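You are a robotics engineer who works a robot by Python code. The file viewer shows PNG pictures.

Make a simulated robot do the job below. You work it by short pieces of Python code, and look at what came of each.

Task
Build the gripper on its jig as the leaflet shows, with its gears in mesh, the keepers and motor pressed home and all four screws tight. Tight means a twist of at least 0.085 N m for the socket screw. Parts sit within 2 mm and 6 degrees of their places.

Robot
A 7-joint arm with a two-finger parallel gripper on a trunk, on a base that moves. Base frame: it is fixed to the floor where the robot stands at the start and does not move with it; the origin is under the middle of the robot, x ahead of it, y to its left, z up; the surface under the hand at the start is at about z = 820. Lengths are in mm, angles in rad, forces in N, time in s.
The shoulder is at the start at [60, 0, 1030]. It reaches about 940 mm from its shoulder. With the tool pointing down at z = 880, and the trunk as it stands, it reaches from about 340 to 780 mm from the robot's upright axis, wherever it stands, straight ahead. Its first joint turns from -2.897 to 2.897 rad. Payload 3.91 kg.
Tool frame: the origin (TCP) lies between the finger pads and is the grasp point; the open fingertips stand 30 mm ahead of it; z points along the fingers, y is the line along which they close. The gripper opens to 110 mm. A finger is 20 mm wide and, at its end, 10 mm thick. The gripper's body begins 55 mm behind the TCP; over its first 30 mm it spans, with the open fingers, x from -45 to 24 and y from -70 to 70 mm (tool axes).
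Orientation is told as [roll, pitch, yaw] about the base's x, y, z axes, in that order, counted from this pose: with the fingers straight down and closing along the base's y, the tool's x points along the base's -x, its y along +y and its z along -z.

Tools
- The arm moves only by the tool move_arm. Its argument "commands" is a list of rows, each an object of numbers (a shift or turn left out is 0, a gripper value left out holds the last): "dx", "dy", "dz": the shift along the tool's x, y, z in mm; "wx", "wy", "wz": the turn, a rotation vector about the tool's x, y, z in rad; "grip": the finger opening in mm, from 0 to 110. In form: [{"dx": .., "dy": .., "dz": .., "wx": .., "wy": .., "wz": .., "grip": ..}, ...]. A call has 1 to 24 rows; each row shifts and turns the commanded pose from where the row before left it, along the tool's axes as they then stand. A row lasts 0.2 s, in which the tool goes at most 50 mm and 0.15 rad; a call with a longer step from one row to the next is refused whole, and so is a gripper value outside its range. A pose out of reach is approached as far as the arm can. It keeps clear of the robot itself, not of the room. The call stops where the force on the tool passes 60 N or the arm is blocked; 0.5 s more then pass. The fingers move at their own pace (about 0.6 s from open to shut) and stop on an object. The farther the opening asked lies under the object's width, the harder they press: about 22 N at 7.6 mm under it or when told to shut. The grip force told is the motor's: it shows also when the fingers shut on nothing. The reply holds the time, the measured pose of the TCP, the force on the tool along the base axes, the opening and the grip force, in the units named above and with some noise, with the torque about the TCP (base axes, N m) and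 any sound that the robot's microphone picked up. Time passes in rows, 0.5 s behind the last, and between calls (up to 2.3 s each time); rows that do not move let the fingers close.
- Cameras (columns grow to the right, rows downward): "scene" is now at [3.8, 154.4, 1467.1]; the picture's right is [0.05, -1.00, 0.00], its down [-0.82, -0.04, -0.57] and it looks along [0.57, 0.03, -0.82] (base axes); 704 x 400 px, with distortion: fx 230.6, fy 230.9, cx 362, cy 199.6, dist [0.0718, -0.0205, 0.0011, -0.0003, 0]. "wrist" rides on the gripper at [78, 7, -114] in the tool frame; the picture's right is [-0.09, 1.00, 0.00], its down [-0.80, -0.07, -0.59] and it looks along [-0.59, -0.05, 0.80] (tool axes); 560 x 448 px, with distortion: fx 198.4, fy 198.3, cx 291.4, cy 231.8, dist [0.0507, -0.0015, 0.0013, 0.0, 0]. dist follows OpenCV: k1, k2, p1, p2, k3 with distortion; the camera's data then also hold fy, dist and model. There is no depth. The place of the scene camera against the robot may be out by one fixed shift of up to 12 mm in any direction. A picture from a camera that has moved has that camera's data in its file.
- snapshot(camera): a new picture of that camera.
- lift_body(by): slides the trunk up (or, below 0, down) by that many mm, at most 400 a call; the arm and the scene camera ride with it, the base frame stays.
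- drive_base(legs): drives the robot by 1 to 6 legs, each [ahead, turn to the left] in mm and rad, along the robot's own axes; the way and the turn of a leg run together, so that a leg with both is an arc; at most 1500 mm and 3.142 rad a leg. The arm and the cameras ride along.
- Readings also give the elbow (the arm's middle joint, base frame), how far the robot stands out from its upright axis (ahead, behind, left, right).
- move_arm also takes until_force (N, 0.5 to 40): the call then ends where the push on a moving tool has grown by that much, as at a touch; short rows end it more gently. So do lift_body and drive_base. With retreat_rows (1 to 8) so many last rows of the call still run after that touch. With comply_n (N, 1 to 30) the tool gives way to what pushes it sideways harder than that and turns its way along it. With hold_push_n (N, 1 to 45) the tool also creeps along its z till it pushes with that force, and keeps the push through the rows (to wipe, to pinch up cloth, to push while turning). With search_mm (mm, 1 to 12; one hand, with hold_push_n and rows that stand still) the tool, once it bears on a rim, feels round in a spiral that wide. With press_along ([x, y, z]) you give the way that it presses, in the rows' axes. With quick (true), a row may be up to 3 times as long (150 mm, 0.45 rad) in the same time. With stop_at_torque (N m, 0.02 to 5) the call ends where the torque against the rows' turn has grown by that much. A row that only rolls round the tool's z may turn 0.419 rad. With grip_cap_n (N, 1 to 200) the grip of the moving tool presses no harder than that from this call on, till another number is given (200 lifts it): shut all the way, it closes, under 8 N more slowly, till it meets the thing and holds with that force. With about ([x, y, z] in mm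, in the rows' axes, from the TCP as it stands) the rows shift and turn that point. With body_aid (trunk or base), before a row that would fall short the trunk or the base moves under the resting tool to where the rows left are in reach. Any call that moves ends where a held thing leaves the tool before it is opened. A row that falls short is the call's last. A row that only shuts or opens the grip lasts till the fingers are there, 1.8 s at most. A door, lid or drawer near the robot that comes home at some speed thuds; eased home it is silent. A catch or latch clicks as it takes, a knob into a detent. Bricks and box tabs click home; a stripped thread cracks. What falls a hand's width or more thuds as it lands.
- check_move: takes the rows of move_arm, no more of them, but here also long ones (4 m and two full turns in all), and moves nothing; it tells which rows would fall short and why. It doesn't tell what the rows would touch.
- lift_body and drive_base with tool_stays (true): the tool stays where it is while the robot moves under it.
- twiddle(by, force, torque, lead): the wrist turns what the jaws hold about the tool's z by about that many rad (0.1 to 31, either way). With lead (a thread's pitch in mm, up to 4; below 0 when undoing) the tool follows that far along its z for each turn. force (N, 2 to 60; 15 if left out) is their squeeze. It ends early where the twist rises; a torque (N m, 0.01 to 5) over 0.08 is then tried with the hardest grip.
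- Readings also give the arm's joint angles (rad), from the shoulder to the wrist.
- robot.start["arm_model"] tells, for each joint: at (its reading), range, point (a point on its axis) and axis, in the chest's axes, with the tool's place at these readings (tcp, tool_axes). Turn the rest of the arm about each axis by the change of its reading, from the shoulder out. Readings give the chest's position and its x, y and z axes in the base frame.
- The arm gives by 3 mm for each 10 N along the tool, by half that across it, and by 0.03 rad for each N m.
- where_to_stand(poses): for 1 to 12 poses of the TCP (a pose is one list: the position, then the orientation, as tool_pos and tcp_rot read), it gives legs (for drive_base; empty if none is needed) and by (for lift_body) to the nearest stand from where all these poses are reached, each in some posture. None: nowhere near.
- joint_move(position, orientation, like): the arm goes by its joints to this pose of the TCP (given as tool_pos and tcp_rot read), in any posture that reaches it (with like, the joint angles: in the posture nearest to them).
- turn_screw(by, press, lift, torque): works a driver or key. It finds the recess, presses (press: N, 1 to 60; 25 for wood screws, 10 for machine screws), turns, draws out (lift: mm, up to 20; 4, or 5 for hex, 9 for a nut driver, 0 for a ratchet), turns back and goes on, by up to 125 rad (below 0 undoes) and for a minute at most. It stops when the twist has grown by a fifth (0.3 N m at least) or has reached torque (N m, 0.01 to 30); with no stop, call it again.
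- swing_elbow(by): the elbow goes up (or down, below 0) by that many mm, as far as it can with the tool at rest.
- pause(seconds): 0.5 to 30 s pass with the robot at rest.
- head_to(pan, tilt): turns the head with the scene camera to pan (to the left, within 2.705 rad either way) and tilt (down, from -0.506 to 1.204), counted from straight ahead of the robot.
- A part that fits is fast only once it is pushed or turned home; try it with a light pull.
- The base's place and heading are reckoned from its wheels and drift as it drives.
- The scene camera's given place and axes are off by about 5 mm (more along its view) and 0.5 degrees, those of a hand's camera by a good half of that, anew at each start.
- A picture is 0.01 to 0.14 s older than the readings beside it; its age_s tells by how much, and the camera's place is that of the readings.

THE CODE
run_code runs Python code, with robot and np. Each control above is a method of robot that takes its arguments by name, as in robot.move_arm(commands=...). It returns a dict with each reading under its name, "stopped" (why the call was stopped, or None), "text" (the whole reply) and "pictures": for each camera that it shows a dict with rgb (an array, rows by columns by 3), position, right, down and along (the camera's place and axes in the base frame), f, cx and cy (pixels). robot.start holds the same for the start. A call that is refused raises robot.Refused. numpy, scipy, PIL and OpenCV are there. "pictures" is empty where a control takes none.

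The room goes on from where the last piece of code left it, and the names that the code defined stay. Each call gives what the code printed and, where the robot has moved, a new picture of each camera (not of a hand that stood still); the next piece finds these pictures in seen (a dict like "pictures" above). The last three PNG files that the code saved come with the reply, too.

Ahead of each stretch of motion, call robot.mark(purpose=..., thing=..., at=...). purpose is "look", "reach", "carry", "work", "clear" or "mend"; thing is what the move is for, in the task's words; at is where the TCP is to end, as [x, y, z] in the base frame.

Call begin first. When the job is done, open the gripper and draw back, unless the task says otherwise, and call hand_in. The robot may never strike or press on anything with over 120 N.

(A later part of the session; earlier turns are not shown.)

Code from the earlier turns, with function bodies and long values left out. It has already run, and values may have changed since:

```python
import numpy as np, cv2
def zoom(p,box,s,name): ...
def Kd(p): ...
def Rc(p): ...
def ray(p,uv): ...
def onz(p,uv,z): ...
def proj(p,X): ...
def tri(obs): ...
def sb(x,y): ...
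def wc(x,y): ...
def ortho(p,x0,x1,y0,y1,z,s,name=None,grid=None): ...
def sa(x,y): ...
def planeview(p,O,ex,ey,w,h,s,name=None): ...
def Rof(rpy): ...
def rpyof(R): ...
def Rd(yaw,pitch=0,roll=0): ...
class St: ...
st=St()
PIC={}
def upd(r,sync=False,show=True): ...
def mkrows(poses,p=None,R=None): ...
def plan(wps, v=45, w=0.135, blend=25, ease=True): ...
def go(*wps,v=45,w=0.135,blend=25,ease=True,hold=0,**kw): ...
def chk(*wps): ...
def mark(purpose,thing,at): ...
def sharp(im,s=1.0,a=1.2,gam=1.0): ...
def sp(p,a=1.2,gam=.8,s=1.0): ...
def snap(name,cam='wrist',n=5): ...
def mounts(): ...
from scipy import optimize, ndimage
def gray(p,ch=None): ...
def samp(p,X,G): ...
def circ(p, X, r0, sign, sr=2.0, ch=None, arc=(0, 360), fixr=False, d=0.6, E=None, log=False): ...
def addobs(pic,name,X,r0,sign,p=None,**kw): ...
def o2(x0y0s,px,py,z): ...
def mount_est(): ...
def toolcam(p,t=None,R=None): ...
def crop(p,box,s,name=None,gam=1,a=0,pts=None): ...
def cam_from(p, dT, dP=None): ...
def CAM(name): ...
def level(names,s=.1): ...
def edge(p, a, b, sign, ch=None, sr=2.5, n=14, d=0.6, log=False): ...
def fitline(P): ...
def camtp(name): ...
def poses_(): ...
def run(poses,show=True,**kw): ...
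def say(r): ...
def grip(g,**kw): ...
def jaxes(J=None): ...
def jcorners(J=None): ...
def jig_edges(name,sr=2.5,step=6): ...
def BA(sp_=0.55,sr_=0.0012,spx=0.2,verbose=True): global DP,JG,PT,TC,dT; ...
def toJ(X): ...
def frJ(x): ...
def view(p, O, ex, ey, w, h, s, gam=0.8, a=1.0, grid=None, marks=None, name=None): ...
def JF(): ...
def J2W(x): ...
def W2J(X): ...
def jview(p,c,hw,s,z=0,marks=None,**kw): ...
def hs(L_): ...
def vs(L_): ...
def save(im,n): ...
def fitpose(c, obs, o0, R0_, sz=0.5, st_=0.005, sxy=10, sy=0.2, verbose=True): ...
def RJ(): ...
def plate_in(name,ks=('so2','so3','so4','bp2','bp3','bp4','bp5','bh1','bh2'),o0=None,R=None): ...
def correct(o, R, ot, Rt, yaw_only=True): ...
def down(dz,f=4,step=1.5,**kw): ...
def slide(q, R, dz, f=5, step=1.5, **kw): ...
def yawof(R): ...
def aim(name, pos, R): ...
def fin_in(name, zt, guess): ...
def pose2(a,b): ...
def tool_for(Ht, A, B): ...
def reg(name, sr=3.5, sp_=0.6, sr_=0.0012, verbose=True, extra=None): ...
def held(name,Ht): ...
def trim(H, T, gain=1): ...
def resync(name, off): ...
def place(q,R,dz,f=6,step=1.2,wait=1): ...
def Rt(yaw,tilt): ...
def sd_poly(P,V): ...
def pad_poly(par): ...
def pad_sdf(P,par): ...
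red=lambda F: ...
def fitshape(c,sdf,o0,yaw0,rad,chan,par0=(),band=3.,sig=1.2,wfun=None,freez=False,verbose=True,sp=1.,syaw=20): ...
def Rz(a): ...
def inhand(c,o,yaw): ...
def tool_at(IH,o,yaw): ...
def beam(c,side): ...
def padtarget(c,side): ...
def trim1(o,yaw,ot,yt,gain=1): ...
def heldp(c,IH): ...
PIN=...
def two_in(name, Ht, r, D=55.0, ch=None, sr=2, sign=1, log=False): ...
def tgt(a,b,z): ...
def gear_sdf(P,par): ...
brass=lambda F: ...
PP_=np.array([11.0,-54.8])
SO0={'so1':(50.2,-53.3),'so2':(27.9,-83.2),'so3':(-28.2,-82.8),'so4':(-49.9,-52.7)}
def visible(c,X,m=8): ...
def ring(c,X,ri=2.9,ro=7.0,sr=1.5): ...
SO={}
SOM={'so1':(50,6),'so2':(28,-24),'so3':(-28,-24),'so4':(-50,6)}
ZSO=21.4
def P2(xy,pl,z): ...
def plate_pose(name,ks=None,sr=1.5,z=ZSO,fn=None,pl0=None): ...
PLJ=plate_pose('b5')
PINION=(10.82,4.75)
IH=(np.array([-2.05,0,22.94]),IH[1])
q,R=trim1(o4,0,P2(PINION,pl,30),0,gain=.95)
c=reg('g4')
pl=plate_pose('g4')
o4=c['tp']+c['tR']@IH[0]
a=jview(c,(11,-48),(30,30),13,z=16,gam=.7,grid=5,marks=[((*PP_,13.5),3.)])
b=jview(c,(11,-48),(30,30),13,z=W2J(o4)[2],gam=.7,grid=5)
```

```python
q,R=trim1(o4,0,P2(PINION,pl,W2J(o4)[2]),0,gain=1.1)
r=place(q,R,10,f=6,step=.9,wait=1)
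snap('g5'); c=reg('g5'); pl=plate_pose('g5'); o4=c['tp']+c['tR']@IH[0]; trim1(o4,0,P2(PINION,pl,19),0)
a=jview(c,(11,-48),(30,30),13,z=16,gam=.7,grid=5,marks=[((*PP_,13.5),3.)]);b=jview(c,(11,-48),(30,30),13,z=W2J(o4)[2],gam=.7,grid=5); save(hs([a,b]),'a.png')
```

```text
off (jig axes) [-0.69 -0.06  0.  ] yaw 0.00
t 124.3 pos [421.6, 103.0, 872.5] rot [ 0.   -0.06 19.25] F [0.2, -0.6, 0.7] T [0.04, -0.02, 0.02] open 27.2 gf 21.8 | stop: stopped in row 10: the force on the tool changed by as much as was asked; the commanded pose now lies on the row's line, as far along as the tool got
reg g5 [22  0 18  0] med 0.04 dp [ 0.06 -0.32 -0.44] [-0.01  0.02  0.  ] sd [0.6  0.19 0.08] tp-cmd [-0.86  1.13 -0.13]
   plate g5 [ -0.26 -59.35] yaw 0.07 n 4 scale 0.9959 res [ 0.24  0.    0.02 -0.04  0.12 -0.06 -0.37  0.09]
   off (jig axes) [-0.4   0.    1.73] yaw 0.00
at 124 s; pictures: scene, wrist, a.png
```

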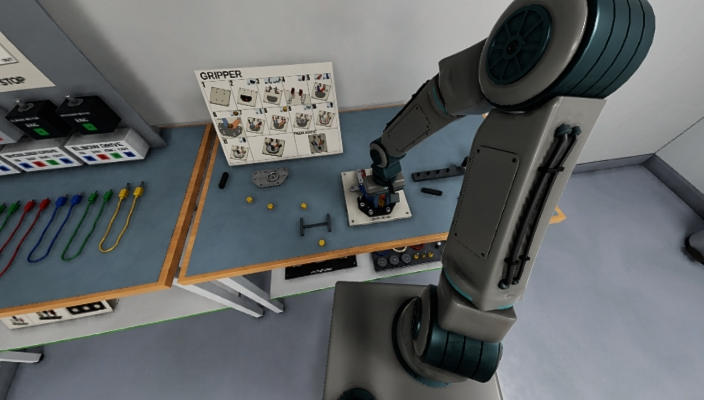

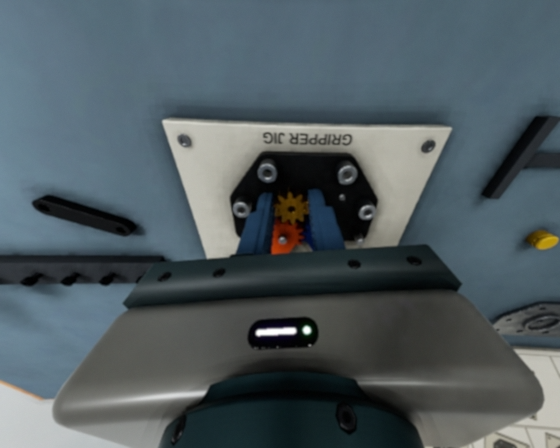

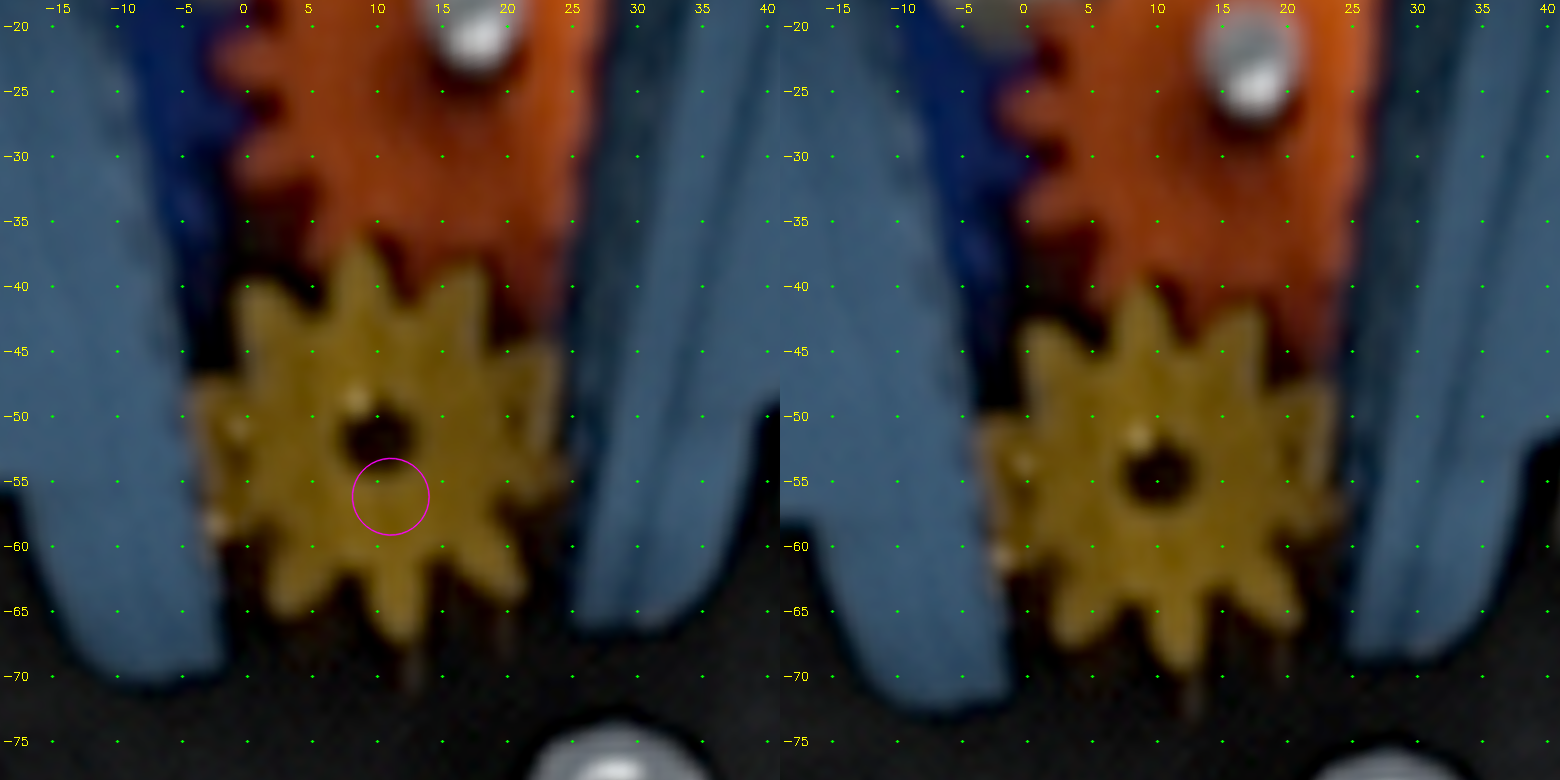

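```python
mark('clear','pinion',st.p+[0,0,40])
grip(33)
snap('g6'); reg('g6')
save(hs([ortho(sp(CAM(n),gam=.5),455,525,-125,-20,825,7,grid=10) for n in ('o5','g3')]),'b.png')
q=np.array([491,-62,888.]); R=Rd(80)
mark('reach','link',[491,-62,851])
go((st.p+[0,0,42],None),(q+[0,15,22],R,36),(q,R),blend=30,hold=1)
snap('l1'); print(st.r['joint angles'],CAM('l1')['tp']-st.p)
ortho(sp(CAM('l1'),gam=.45),455,525,-125,-20,825,13,'a.png',grid=10);
```

```text
t 124.9 pos [421.6, 103.0, 873.2] rot [ 0.   -0.06 19.25] F [-0.2, -0.2, -0.5] T [-0.01, 0.01, 0.0] open 33.0 gf 0.1 | stop: None
    ['mean force: [-0.15, -0.36, -0.15]']
reg g6 [21  0 18  0] med 0.05 dp [-0.04  0.18 -0.01] [-0.    0.03 -0.  ] sd [0.59 0.19 0.08] tp-cmd [-2.09  1.1  -0.33]
t 127.7 pos [490.7, -60.7, 887.2] rot [ 0.06  0.   80.16] F [-0.5, 0.1, 0.2] T [0.02, 0.0, -0.02] open 35.9 gf 0.0 | stop: None
[0.77, 0.593, 0.782, 2.068, -0.63, 0.731, -0.983] [ 0.19  1.74 -0.58]
at 128 s; pictures: scene, wrist, b.png, a.png
```

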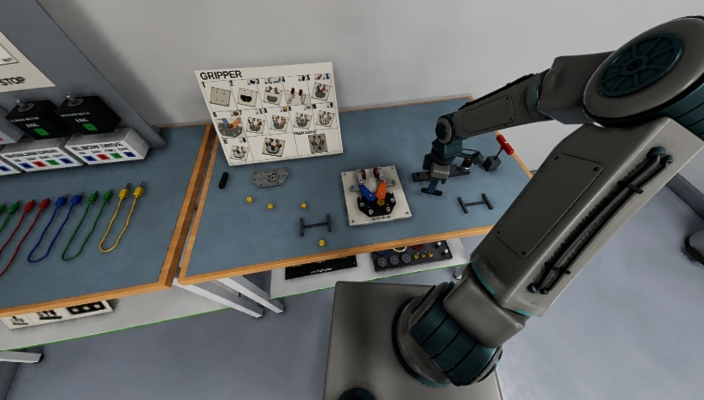

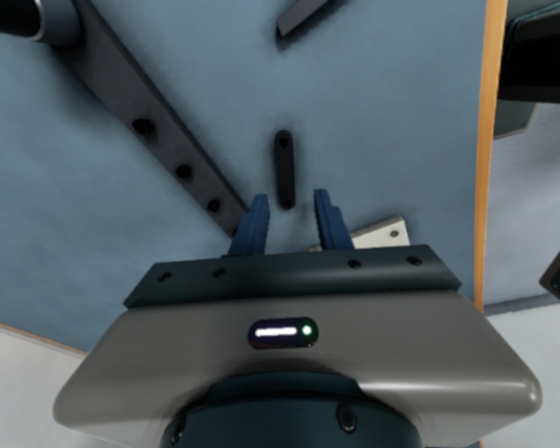

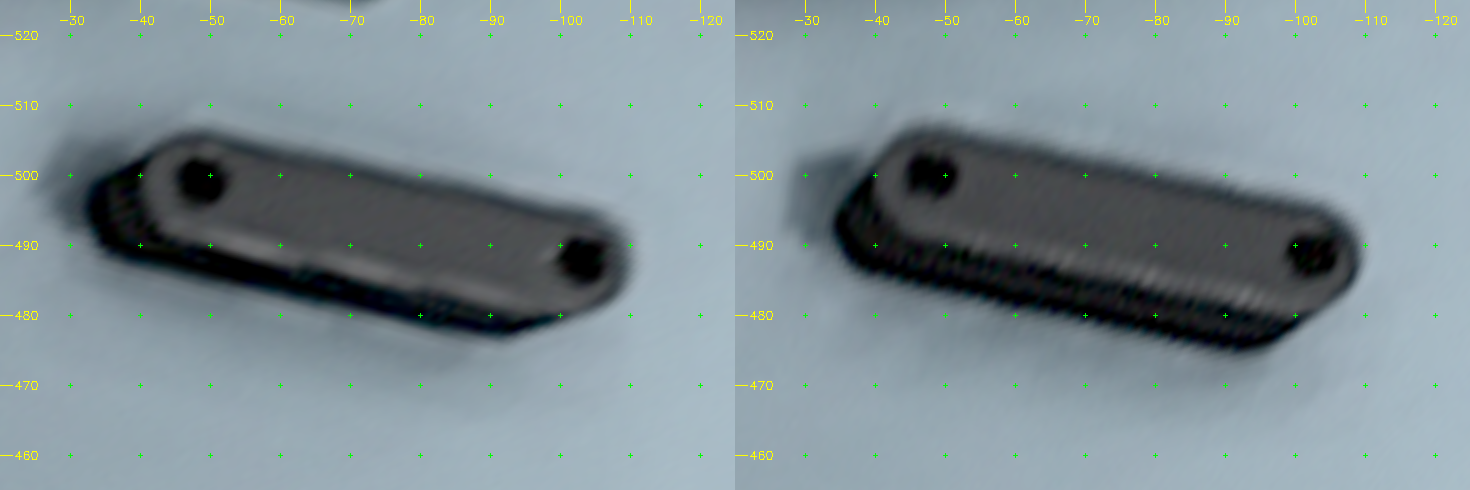

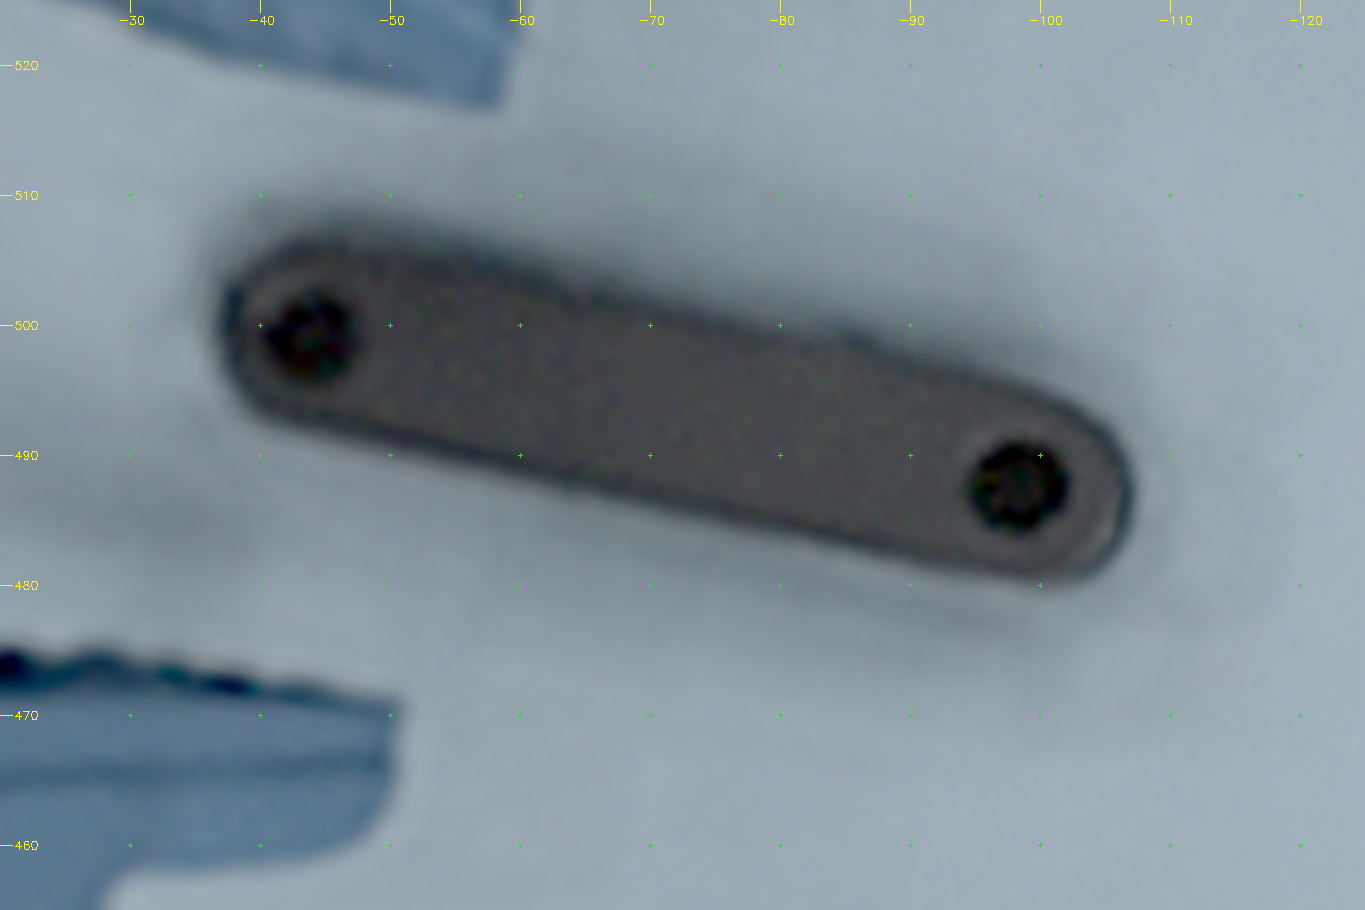

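```python
c=CAM('l1')
h2,r2,_=circ(c,onz(c,proj(c,(487.6,-98.3,825)),826.5),3.6,1,sr=.5,log=True); h1,r1,_=circ(c,onz(c,proj(c,(499,-43.8,825)),826.5),3.6,1,sr=.5,log=True); print(h2,h1,r2,r1,np.linalg.norm(h1-h2))
d=(h1-h2)/np.linalg.norm(h1-h2); ang=np.degrees(np.arctan2(d[1],d[0]))
q,R=aim('l1',np.r_[(h2+37*d)[:2],851.3],Rd(ang))
run(plan([(q+[0,0,14],R,26),(q,R)],v=25,blend=8)+[(q,R,None),(q,R,0)])
snap('l2',n=10); c=CAM('l2'); print(c['tp'])
T1,Ht=two_in('l2',(np.array([h2,h1])-c['tp'])@c['tR'],3.6,sr=2,log=True)
crop(PIC['l2'],(240,120,350,260),7,'b.png',gam=.45,a=1,pts=proj(c,held('l2',Ht)));
PLJ=plate_pose('g6'); 
for n in ('b5','b4','o6'):
    pass
save(hs([jview(CAM(n),PIN[k],8,20,z=25.5,grid=2,gam=.8,marks=[((*PIN[k],25.5),2.4),((*PIN[k],24),3.5,(0,255,255))]) for n,k in (('b5','fR2'),('b5','fR1'),('b5','fL1'),('o6','fL2'),('o6','fL1'))]),'a.png')
```

```text
[487.42 -98.66 826.5 ] [498.61 -44.71 826.5 ] 3.6433718361297913 3.530288407684405 55.099197567546966
t 129.2 pos [493.2, -62.5, 852.7] rot [ 0.17 -0.06 78.27] F [0.1, -0.5, 0.4] T [0.01, 0.01, -0.01] open 15.5 gf 21.8 | stop: None
    ['mean force: [0.4, -0.01, 0.31]']
[493.72 -63.28 853.17]
   in hand [ 35.99   0.06  26.61 -19.48   0.2   26.7 ] dist 55.47 scaled [ 36.34   0.12  25.41 -18.66   0.26  25.51]
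   plate g6 [ -0.13 -59.58] yaw -0.13 n 4 scale 0.9957 res [ 0.17  0.18  0.05 -0.27  0.06 -0.04 -0.28  0.12]
at 129 s; pictures: scene, wrist, b.png, a.png
```

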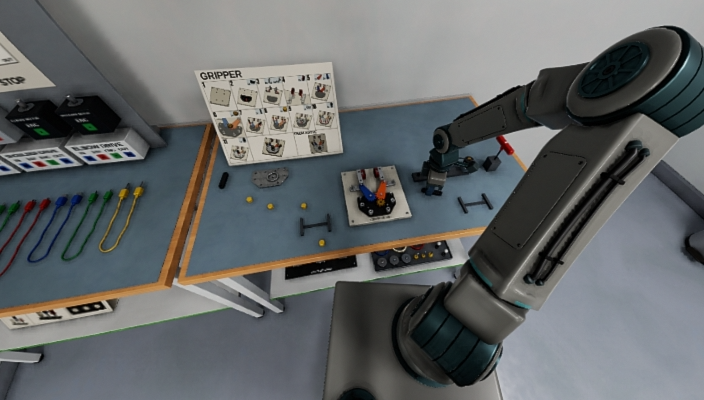

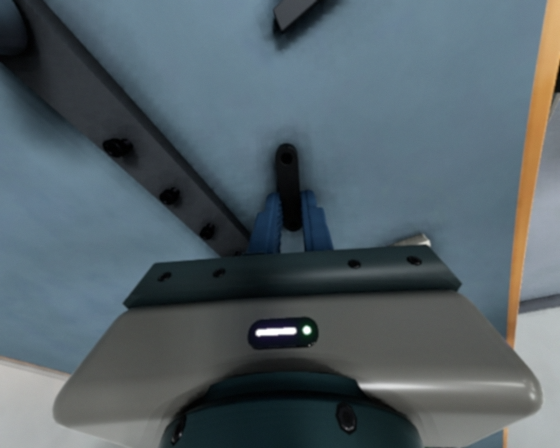

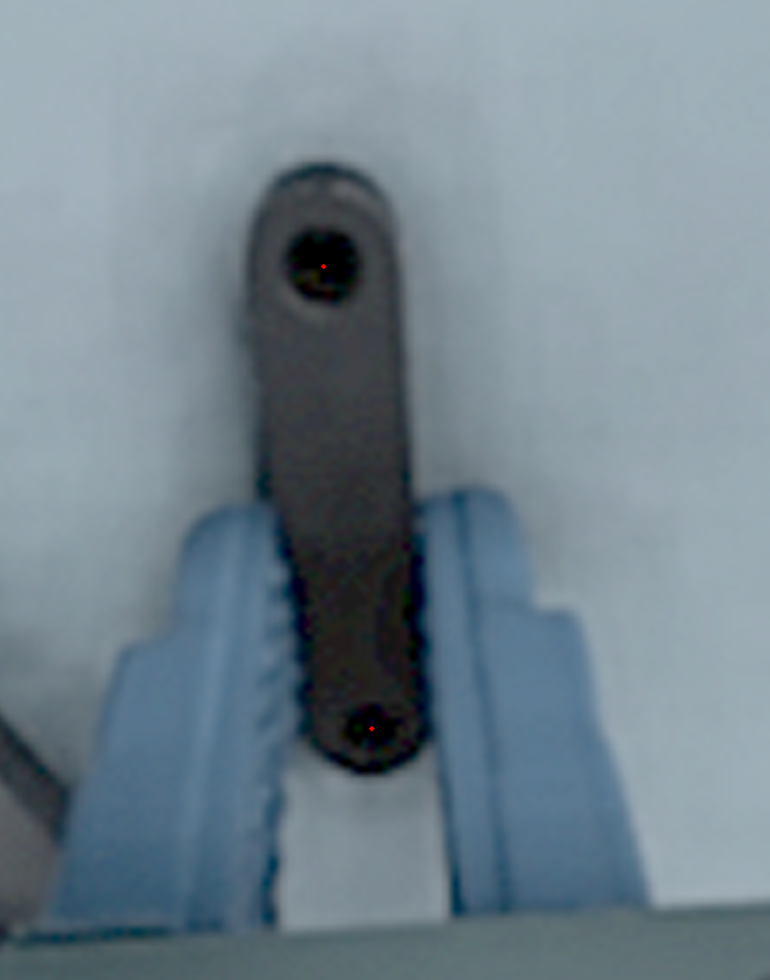

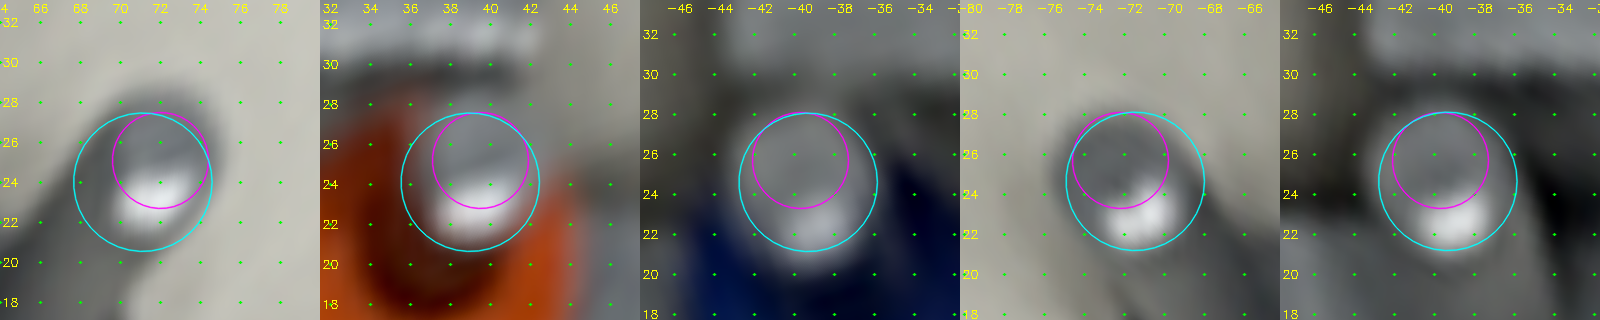

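```python
Ht=np.array([[36.2,.1,25.7],[-18.8,.2,25.7]])
PLJ=np.array([-.05,-59.35,0.0]); PIN['fR2']=(72,25.3)
def ltgt(side,pl,z): return np.array([P2((50*side,34),pl,z),J2W([*PIN['fR2' if side>0 else 'fL2'],z])])
q,R=tool_for(Ht,*ltgt(1,PLJ,38)); q=q-np.array([-1.3,1.5,-.4]); print(q,yawof(R))
mark('carry','link',q-[0,0,21])
go((st.p+[0,0,50],None),(q+[0,-10,22],Rd(5)),(q,R),blend=25,hold=2)
snap('l3',n=10); c=reg('l3'); pl=plate_pose('l3'); T1,T2=two_in('l3',Ht,3.6,log=True,sr=1)
q,R=trim(held('l3',Ht),ltgt(1,pl,36))
jview(c,(35,-10),(55,55),10,z=25,gam=.55,grid=5,name='a.png',marks=[(W2J(x),3.5) for x in ltgt(1,pl,25)]+[(W2J(x),3.7,(0,255,255)) for x in held('l3',Ht)]);
```

```text
[497.44  62.31 892.8 ] -10.93962933238651
t 132.5 pos [496.9, 63.0, 892.7] rot [ -0.17  -0.23 -10.6 ] F [0.9, -0.9, -0.3] T [0.01, -0.03, 0.01] open 15.5 gf 22.2 | stop: None
    ['mean force: [0.49, -0.09, -0.21]']
reg l3 [26 12 22  6] med 0.06 dp [-0.16  0.03 -0.48] [-0.02 -0.07 -0.05] sd [0.12 0.15 0.12] tp-cmd [-1.09  1.25 -0.28]
   plate l3 [ -0.25 -59.33] yaw -0.15 n 2 scale 0.9971 res [ 0.03  0.04 -0.03 -0.04]
   in hand [ 36.33  -1.16  25.7  -21.19  -1.82  25.71] dist 57.52 scaled [ 38.12  -0.79  19.58 -16.88  -1.42  19.58]
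   off (jig axes) [0.44 0.22 2.11] yaw 0.26
at 133 s; pictures: scene, wrist, a.png
```

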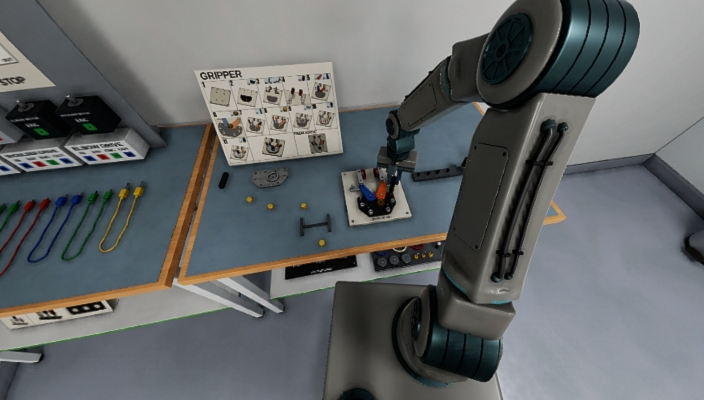

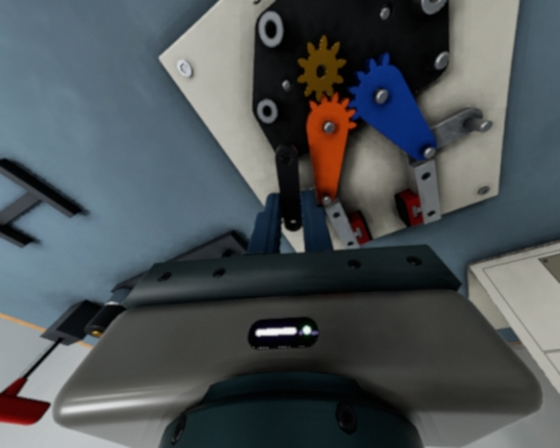

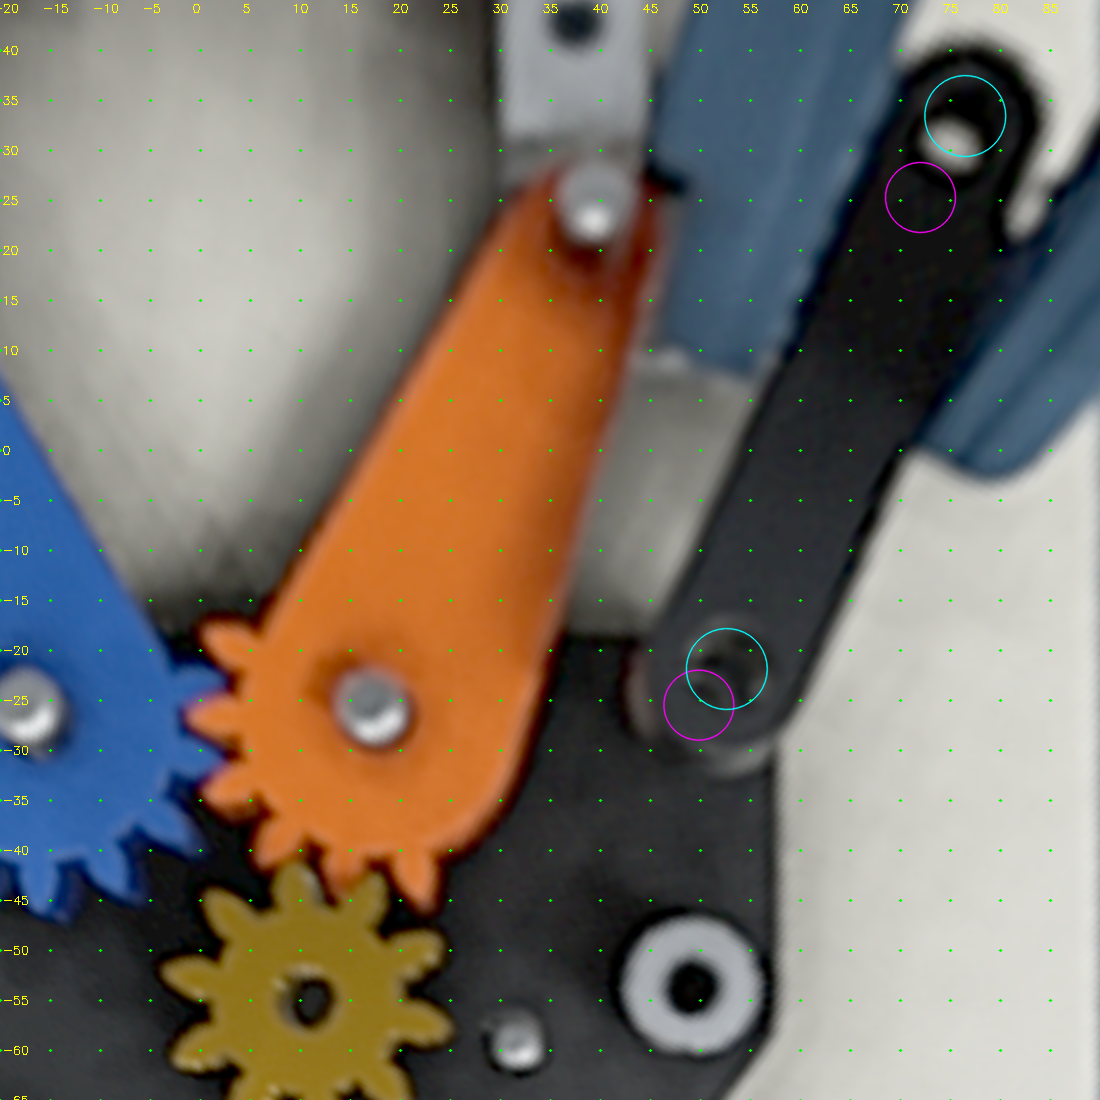

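```python
q,R=trim(held('l3',Ht),ltgt(1,pl,36),gain=.8)
r=place(q,R,25,f=5,step=1.5,wait=0)
snap('l4'); c=reg('l4'); pl=plate_pose('l4'); trim(held('l4',Ht),ltgt(1,pl,16))
jview(c,(35,-10),(55,55),10,z=17,gam=.55,grid=5,name='a.png',marks=[(W2J(x),3.5) for x in ltgt(1,pl,25)]);
```

```text
off (jig axes) [0.44 0.22 2.11] yaw 0.26
t 136.2 pos [496.5, 64.0, 873.4] rot [ -0.11  -0.17 -11.17] F [0.9, 0.4, 1.5] T [0.01, -0.02, 0.02] open 15.5 gf 21.7 | stop: stopped in row 16: the force on the tool changed by as much as was asked; the commanded pose now lies on the row's line, as far along as the tool got
reg l4 [21 10 19  5] med 0.04 dp [ 0.14 -0.5   0.22] [-0.01 -0.01 -0.11] sd [0.09 0.13 0.12] tp-cmd [-1.68  1.57 -1.26]
   plate l4 [ -0.22 -59.4 ] yaw -0.22 n 2 scale 0.9964 res [ 0.04  0.05 -0.04 -0.05]
   off (jig axes) [-0.44 -0.37  1.72] yaw -0.31
at 136 s; pictures: scene, wrist, a.png
```

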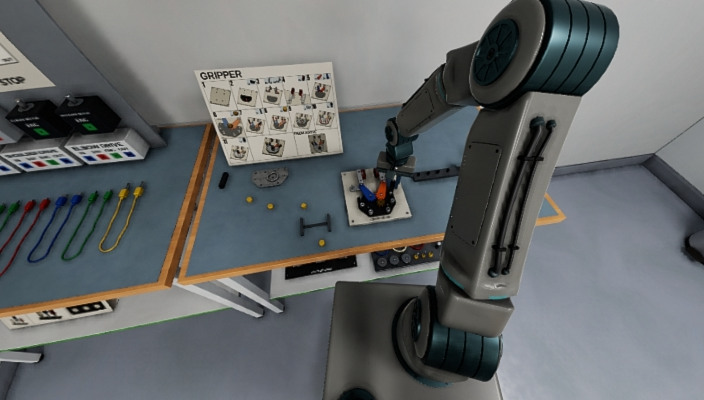

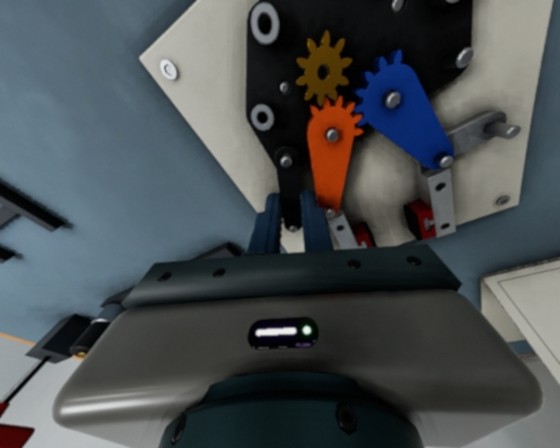

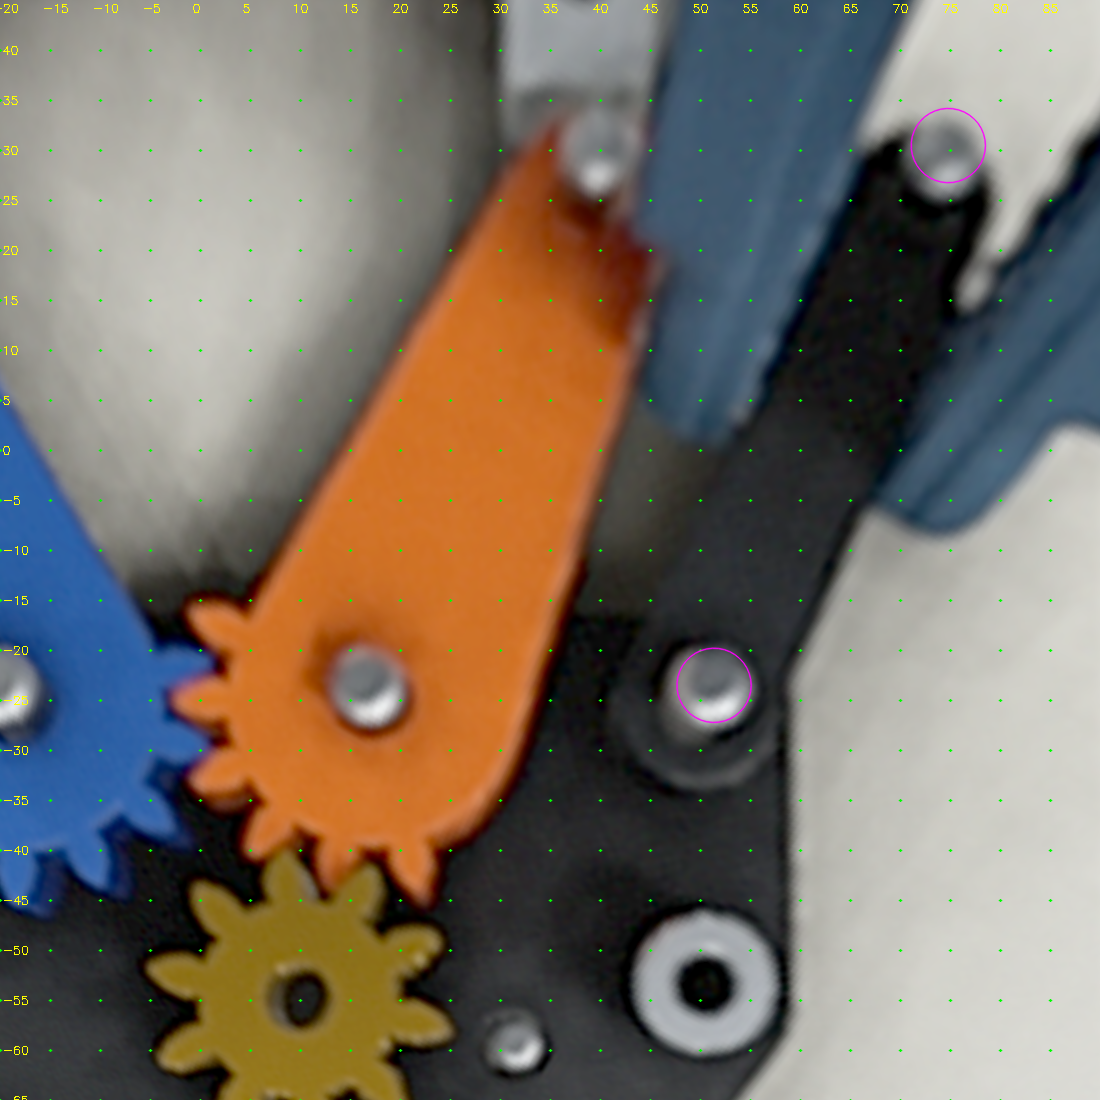

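```python
mark('clear','link',st.p+[0,0,40])
grip(19)
snap('l5'); reg('l5')
lc=np.array([498,651.5,0]); ld=np.array([np.cos(np.radians(12.6)),np.sin(np.radians(12.6)),0])
R=Rt(192.6,23); tip=lc-7.5*ld+[0,0,824.9]; qg=tip-30*R[:,2]; qh=qg-35*R[:,2]; print(qg,qh)
wp=[(st.p+[0,0,45],None),((470,260,935),Rt(80,5),36),((450,520,925),Rt(170,20)),(qh,R)]
chk(*wp,(qg,R))
mark('reach','link',qg)
go(*wp,blend=35,hold=1,w=.148)
snap('m1',n=8); print(st.r['joint angles'],st.r['elbow'],CAM('m1')['tp']-st.p)
ortho(sp(CAM('m1'),gam=.45),450,550,610,690,826.5,11,'a.png',grid=10);
```

```text
t 136.8 pos [496.6, 63.9, 873.3] rot [ -0.11  -0.17 -11.17] F [-0.1, -0.5, 1.5] T [0.0, 0.05, -0.03] open 19.5 gf 0.0 | stop: None
    ['mean force: [-0.01, -0.67, 0.34]']
reg l5 [22 10 19  5] med 0.04 dp [ 0.08 -0.48  0.17] [-0.01 -0.01 -0.1 ] sd [0.09 0.13 0.12] tp-cmd [-1.65  1.58 -1.41]
[479.24 647.31 852.52] [465.89 644.32 884.73]
every row is in reach
t 140.2 pos [465.4, 299.8, 932.8] rot [-1.72  6.88 93.16] F [-0.3, -0.4, 0.0] T [0.01, 0.02, 0.03] open 36.2 gf 0.1 | stop: None
t 143.2 pos [462.8, 642.9, 881.6] rot [   0.29   23.09 -166.96] F [0.4, 0.3, 0.1] T [-0.01, 0.0, -0.02] open 36.2 gf 0.1 | stop: None
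[-0.824, 1.267, 0.845, 0.756, -1.211, 1.213, -1.876] [292.6, 290.7, 1121.8] [-1.51  0.67 -2.76]
at 143 s; pictures: scene, wrist, a.png
```

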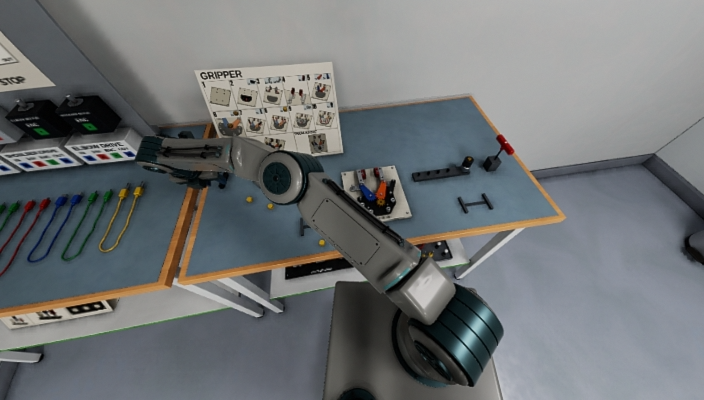

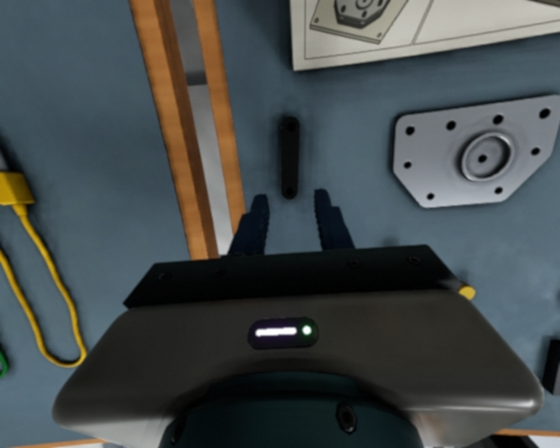

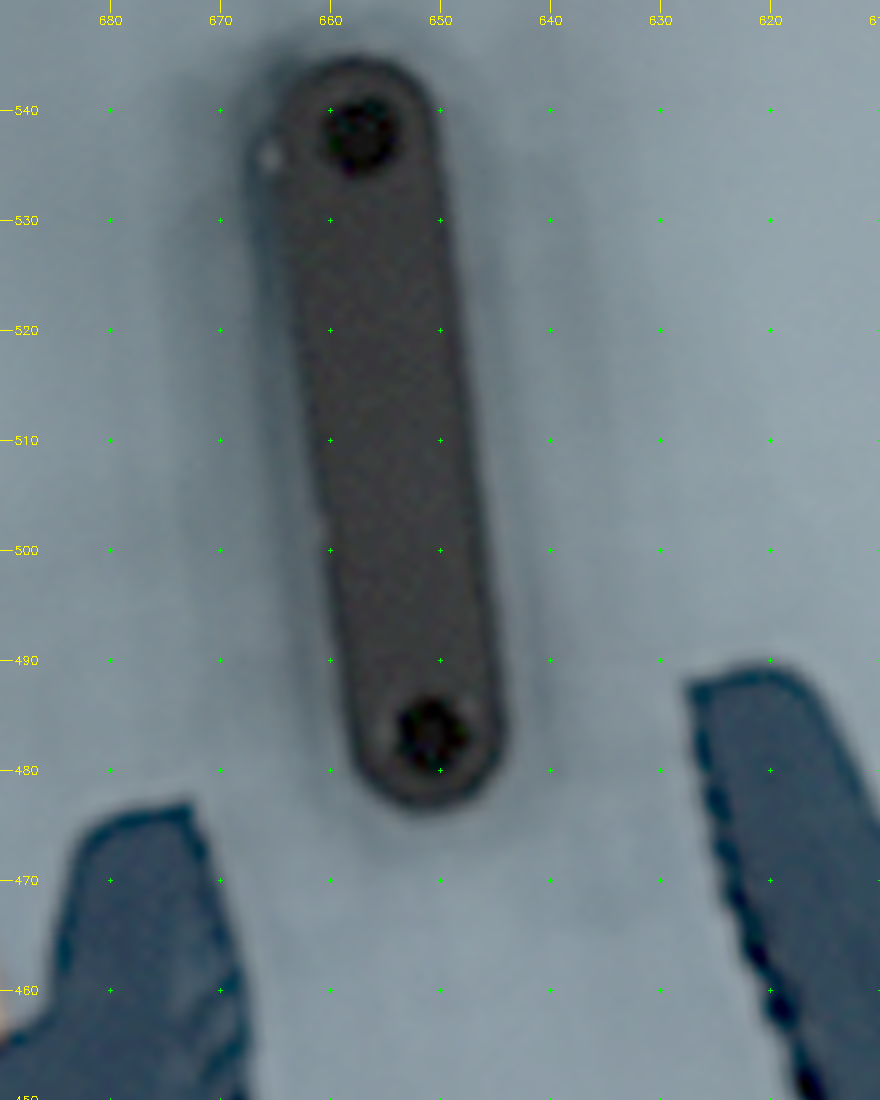

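```python
c=CAM('m1')
h2,r2,_=circ(c,(537.8,657.2,826.5),3.6,1,sr=.5,log=True); h1,r1,_=circ(c,(483.2,650.8,826.5),3.6,1,sr=.5,log=True); print(h2,h1,r2,r1,np.linalg.norm(h1-h2))
d=(h1-h2)/np.linalg.norm(h1-h2); ang=np.degrees(np.arctan2(d[1],d[0]))
R=Rt(ang,25); tip=np.r_[(h2+34*d)[:2],825.4]; qg=tip-30*R[:,2]
q,R=aim('m1',qg,R); r=chk((q-14*R[:,2],R),(q,R))
if 'every row' in r['text']:
    run(plan([(q-14*R[:,2],R,28),(q,R)],v=20,blend=8)+[(q,R,None)])
    snap('m2',n=8); c=CAM('m2'); print(c['tp'],qg,st.r['joint angles'])
    g2,r2,_=circ(c,h2,3.6,1,sr=2,log=True); g1,r1,_=circ(c,h1,3.6,1,sr=2,log=True); print(g2,g1,np.linalg.norm(g1-g2),(np.array([g2,g1])-c['tp'])@c['tR'],(np.array([h2,h1])-qg)@R)
    crop(PIC['m2'],(240,120,350,260),7,'b.png',gam=.45,a=1,pts=proj(c,[g2,g1]));
```

```text
[537.55 657.14 826.5 ] [483.15 650.83 826.5 ] 3.620882600322764 3.3699773169594645 54.76726653956482
every row is in reach
t 144.6 pos [490.7, 651.8, 855.0] rot [   0.06   24.92 -173.26] F [0.4, -0.1, -0.1] T [0.01, 0.0, -0.05] open 28.5 gf 0.0 | stop: None
[491.6  651.1  853.79] [491.18 651.76 852.59] [-0.92, 1.405, 0.803, 0.461, -1.216, 1.246, -1.909]
[536.68 655.02 826.5 ] [481.87 648.85 826.5 ] 55.156299882129865 [[ 29.5    1.37  43.82]
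 [-20.51   1.08  20.56]] [[ 31.28  -0.16  43.37]
 [-18.36   0.03  20.23]]
at 145 s; pictures: scene, wrist, b.png
```

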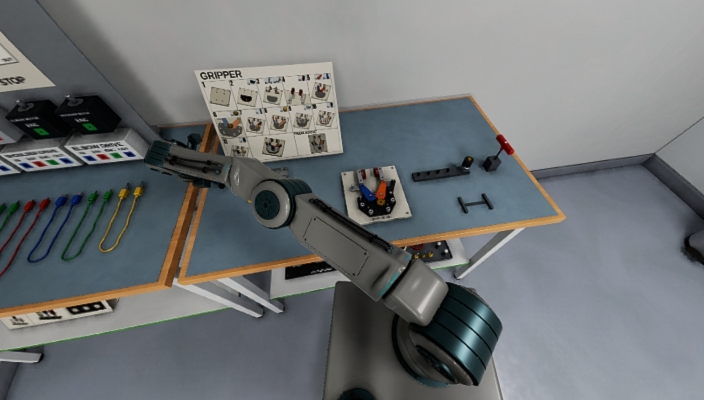

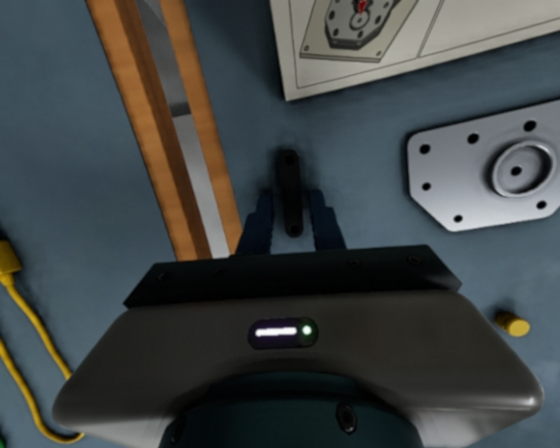

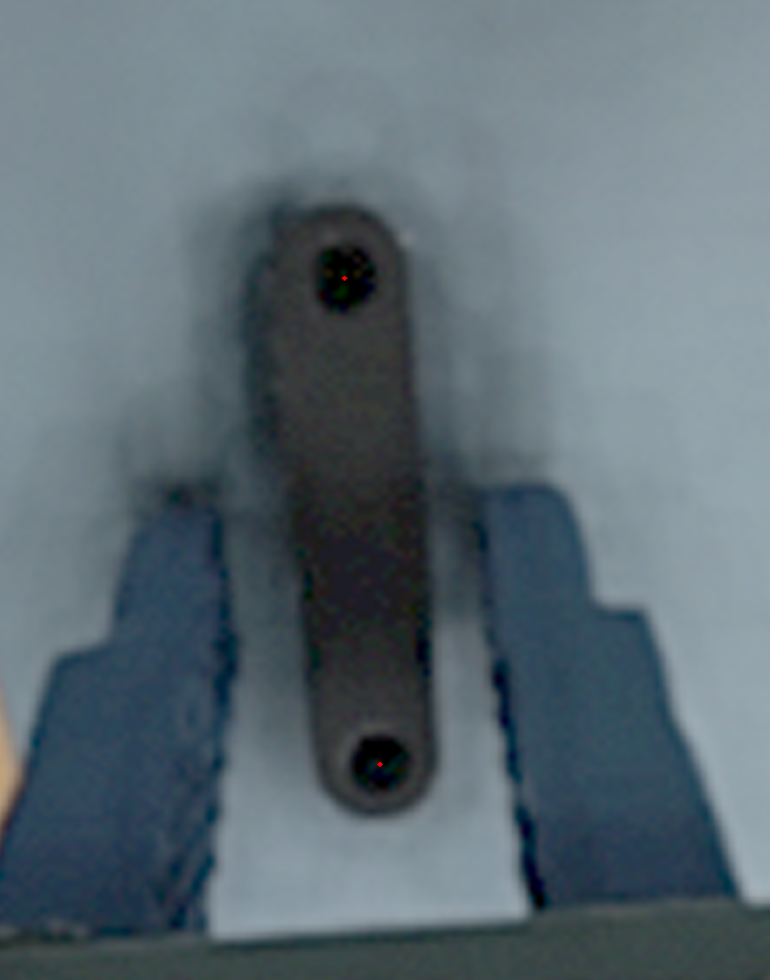

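```python
q=st.p+[0,0,-2.0]+1.0*d
run([(q,st.R,None),(q,st.R,None),(q,st.R,0)])
snap('m3',n=10); c=CAM('m3'); print(c['tp'])
g2,r2,_=circ(c,g2,3.6,1,sr=2.5,log=True); g1,r1,_=circ(c,g1,3.6,1,sr=2.5,log=True); k=55/np.linalg.norm(g1-g2); G=np.array([g2,g1]); print(G,55/k)
G=c['position']+(G-c['position'])*(1+(k-1)*.5); Ht=(G-c['tp'])@c['tR']; print(Ht)
crop(PIC['m3'],(240,120,350,260),7,'b.png',gam=.45,a=1,pts=proj(c,G));
IH=inhand(c,G.mean(0),np.degrees(np.arctan2(*(G[1]-G[0])[1::-1])))
PLJ=np.array([-.2,-59.38,-.2]); T=ltgt(-1,PLJ,38); q,R=tool_at(IH,T.mean(0),np.degrees(np.arctan2(*(T[1]-T[0])[1::-1]))); q=q-np.array([-1.3,1.5,-.6]); print(q,np.degrees(rpyof(R)))
wp=[(st.p+[-15,-8,50],None),((460,420,920),Rt(120,25)),(q+[0,25,25],Rt(50,25)),(q,R)]
chk(*wp)
```

```text
t 145.4 pos [489.9, 651.9, 853.3] rot [   0.06   25.15 -173.38] F [-0.3, 0.2, 0.3] T [0.01, -0.04, -0.01] open 15.2 gf 21.6 | stop: None
    ['mean force: [0.15, 0.33, 0.58]']
[490.77 652.3  852.73]
[[536.6  657.4  826.5 ]
 [481.66 650.94 826.5 ]] 55.32503266074781
[[ 30.76   0.25  42.86]
 [-19.19   0.32  19.45]]
[477.45 193.95 893.05] [-0.01 25.11 36.1 ]
every row is in reach
at 145 s; pictures: scene, wrist, b.png
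```

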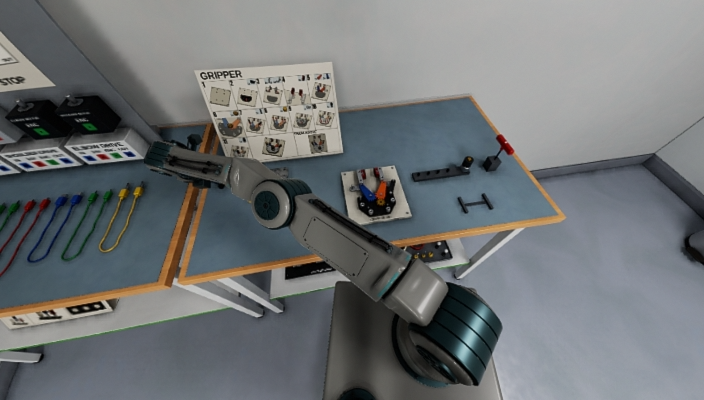

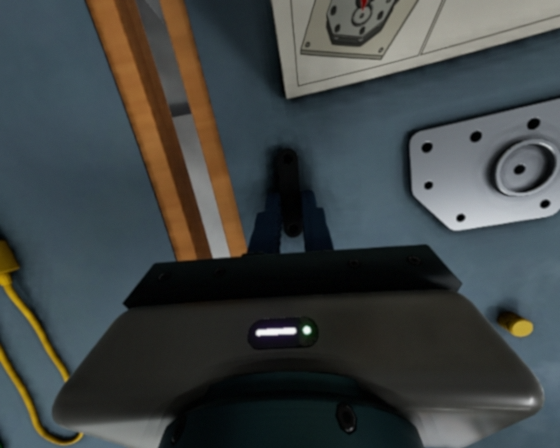

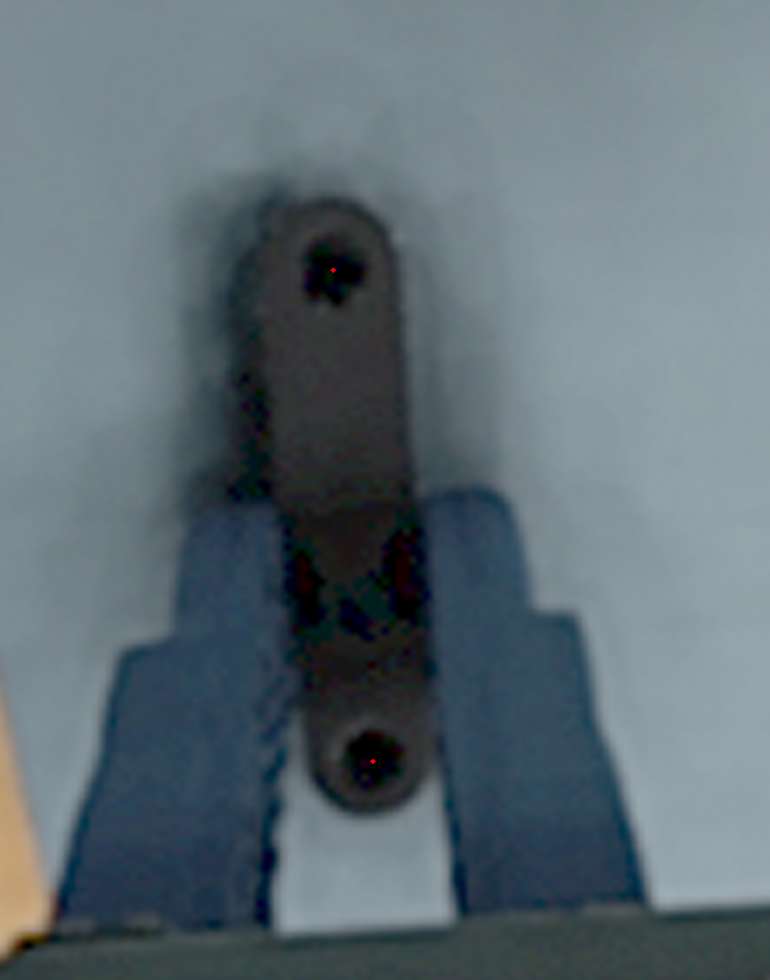

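```python
mark('carry','link',q-[0,0,21])
go(*wp,blend=30,hold=2,w=.148)
snap('m4',n=10); c=reg('m4'); pl=plate_pose('m4')
q,R=trim(held('m4',Ht),ltgt(-1,pl,36)); print(W2J(held('m4',Ht)))
jview(c,(-45,-10),(55,55),10,z=25,gam=.55,grid=5,name='a.png',marks=[(W2J(x),3.5) for x in ltgt(-1,pl,25)]+[(W2J(x),3.7,(0,255,255)) for x in held('m4',Ht)]);
save(hs([crop(PIC[n],(250,135,335,250),8,gam=.45,a=1) for n in ('m3','m4')]),'b.png')
```

```text
t 150.1 pos [476.2, 194.9, 891.9] rot [-0.17 25.44 36.44] F [0.1, 0.3, 0.1] T [-0.02, -0.01, -0.01] open 15.2 gf 21.8 | stop: None
    ['mean force: [0.01, 0.05, -0.36]']
reg m4 [35  7 19 27] med 0.05 dp [ 0.36  0.83 -0.05] [ 0.04 -0.04  0.02] sd [0.18 0.12 0.16] tp-cmd [-1.24  1.9  -0.47]
   plate m4 [ -0.37 -59.1 ] yaw 0.31 n 4 scale 1.0019 res [-0.07 -0.02 -0.1   0.05  0.04 -0.05  0.13  0.01]
   off (jig axes) [0.13 0.19 2.24] yaw 0.83
[[-50.12 -24.88  38.39]
 [-72.38  25.59  38.08]]
at 150 s; pictures: scene, wrist, a.png, b.png
```

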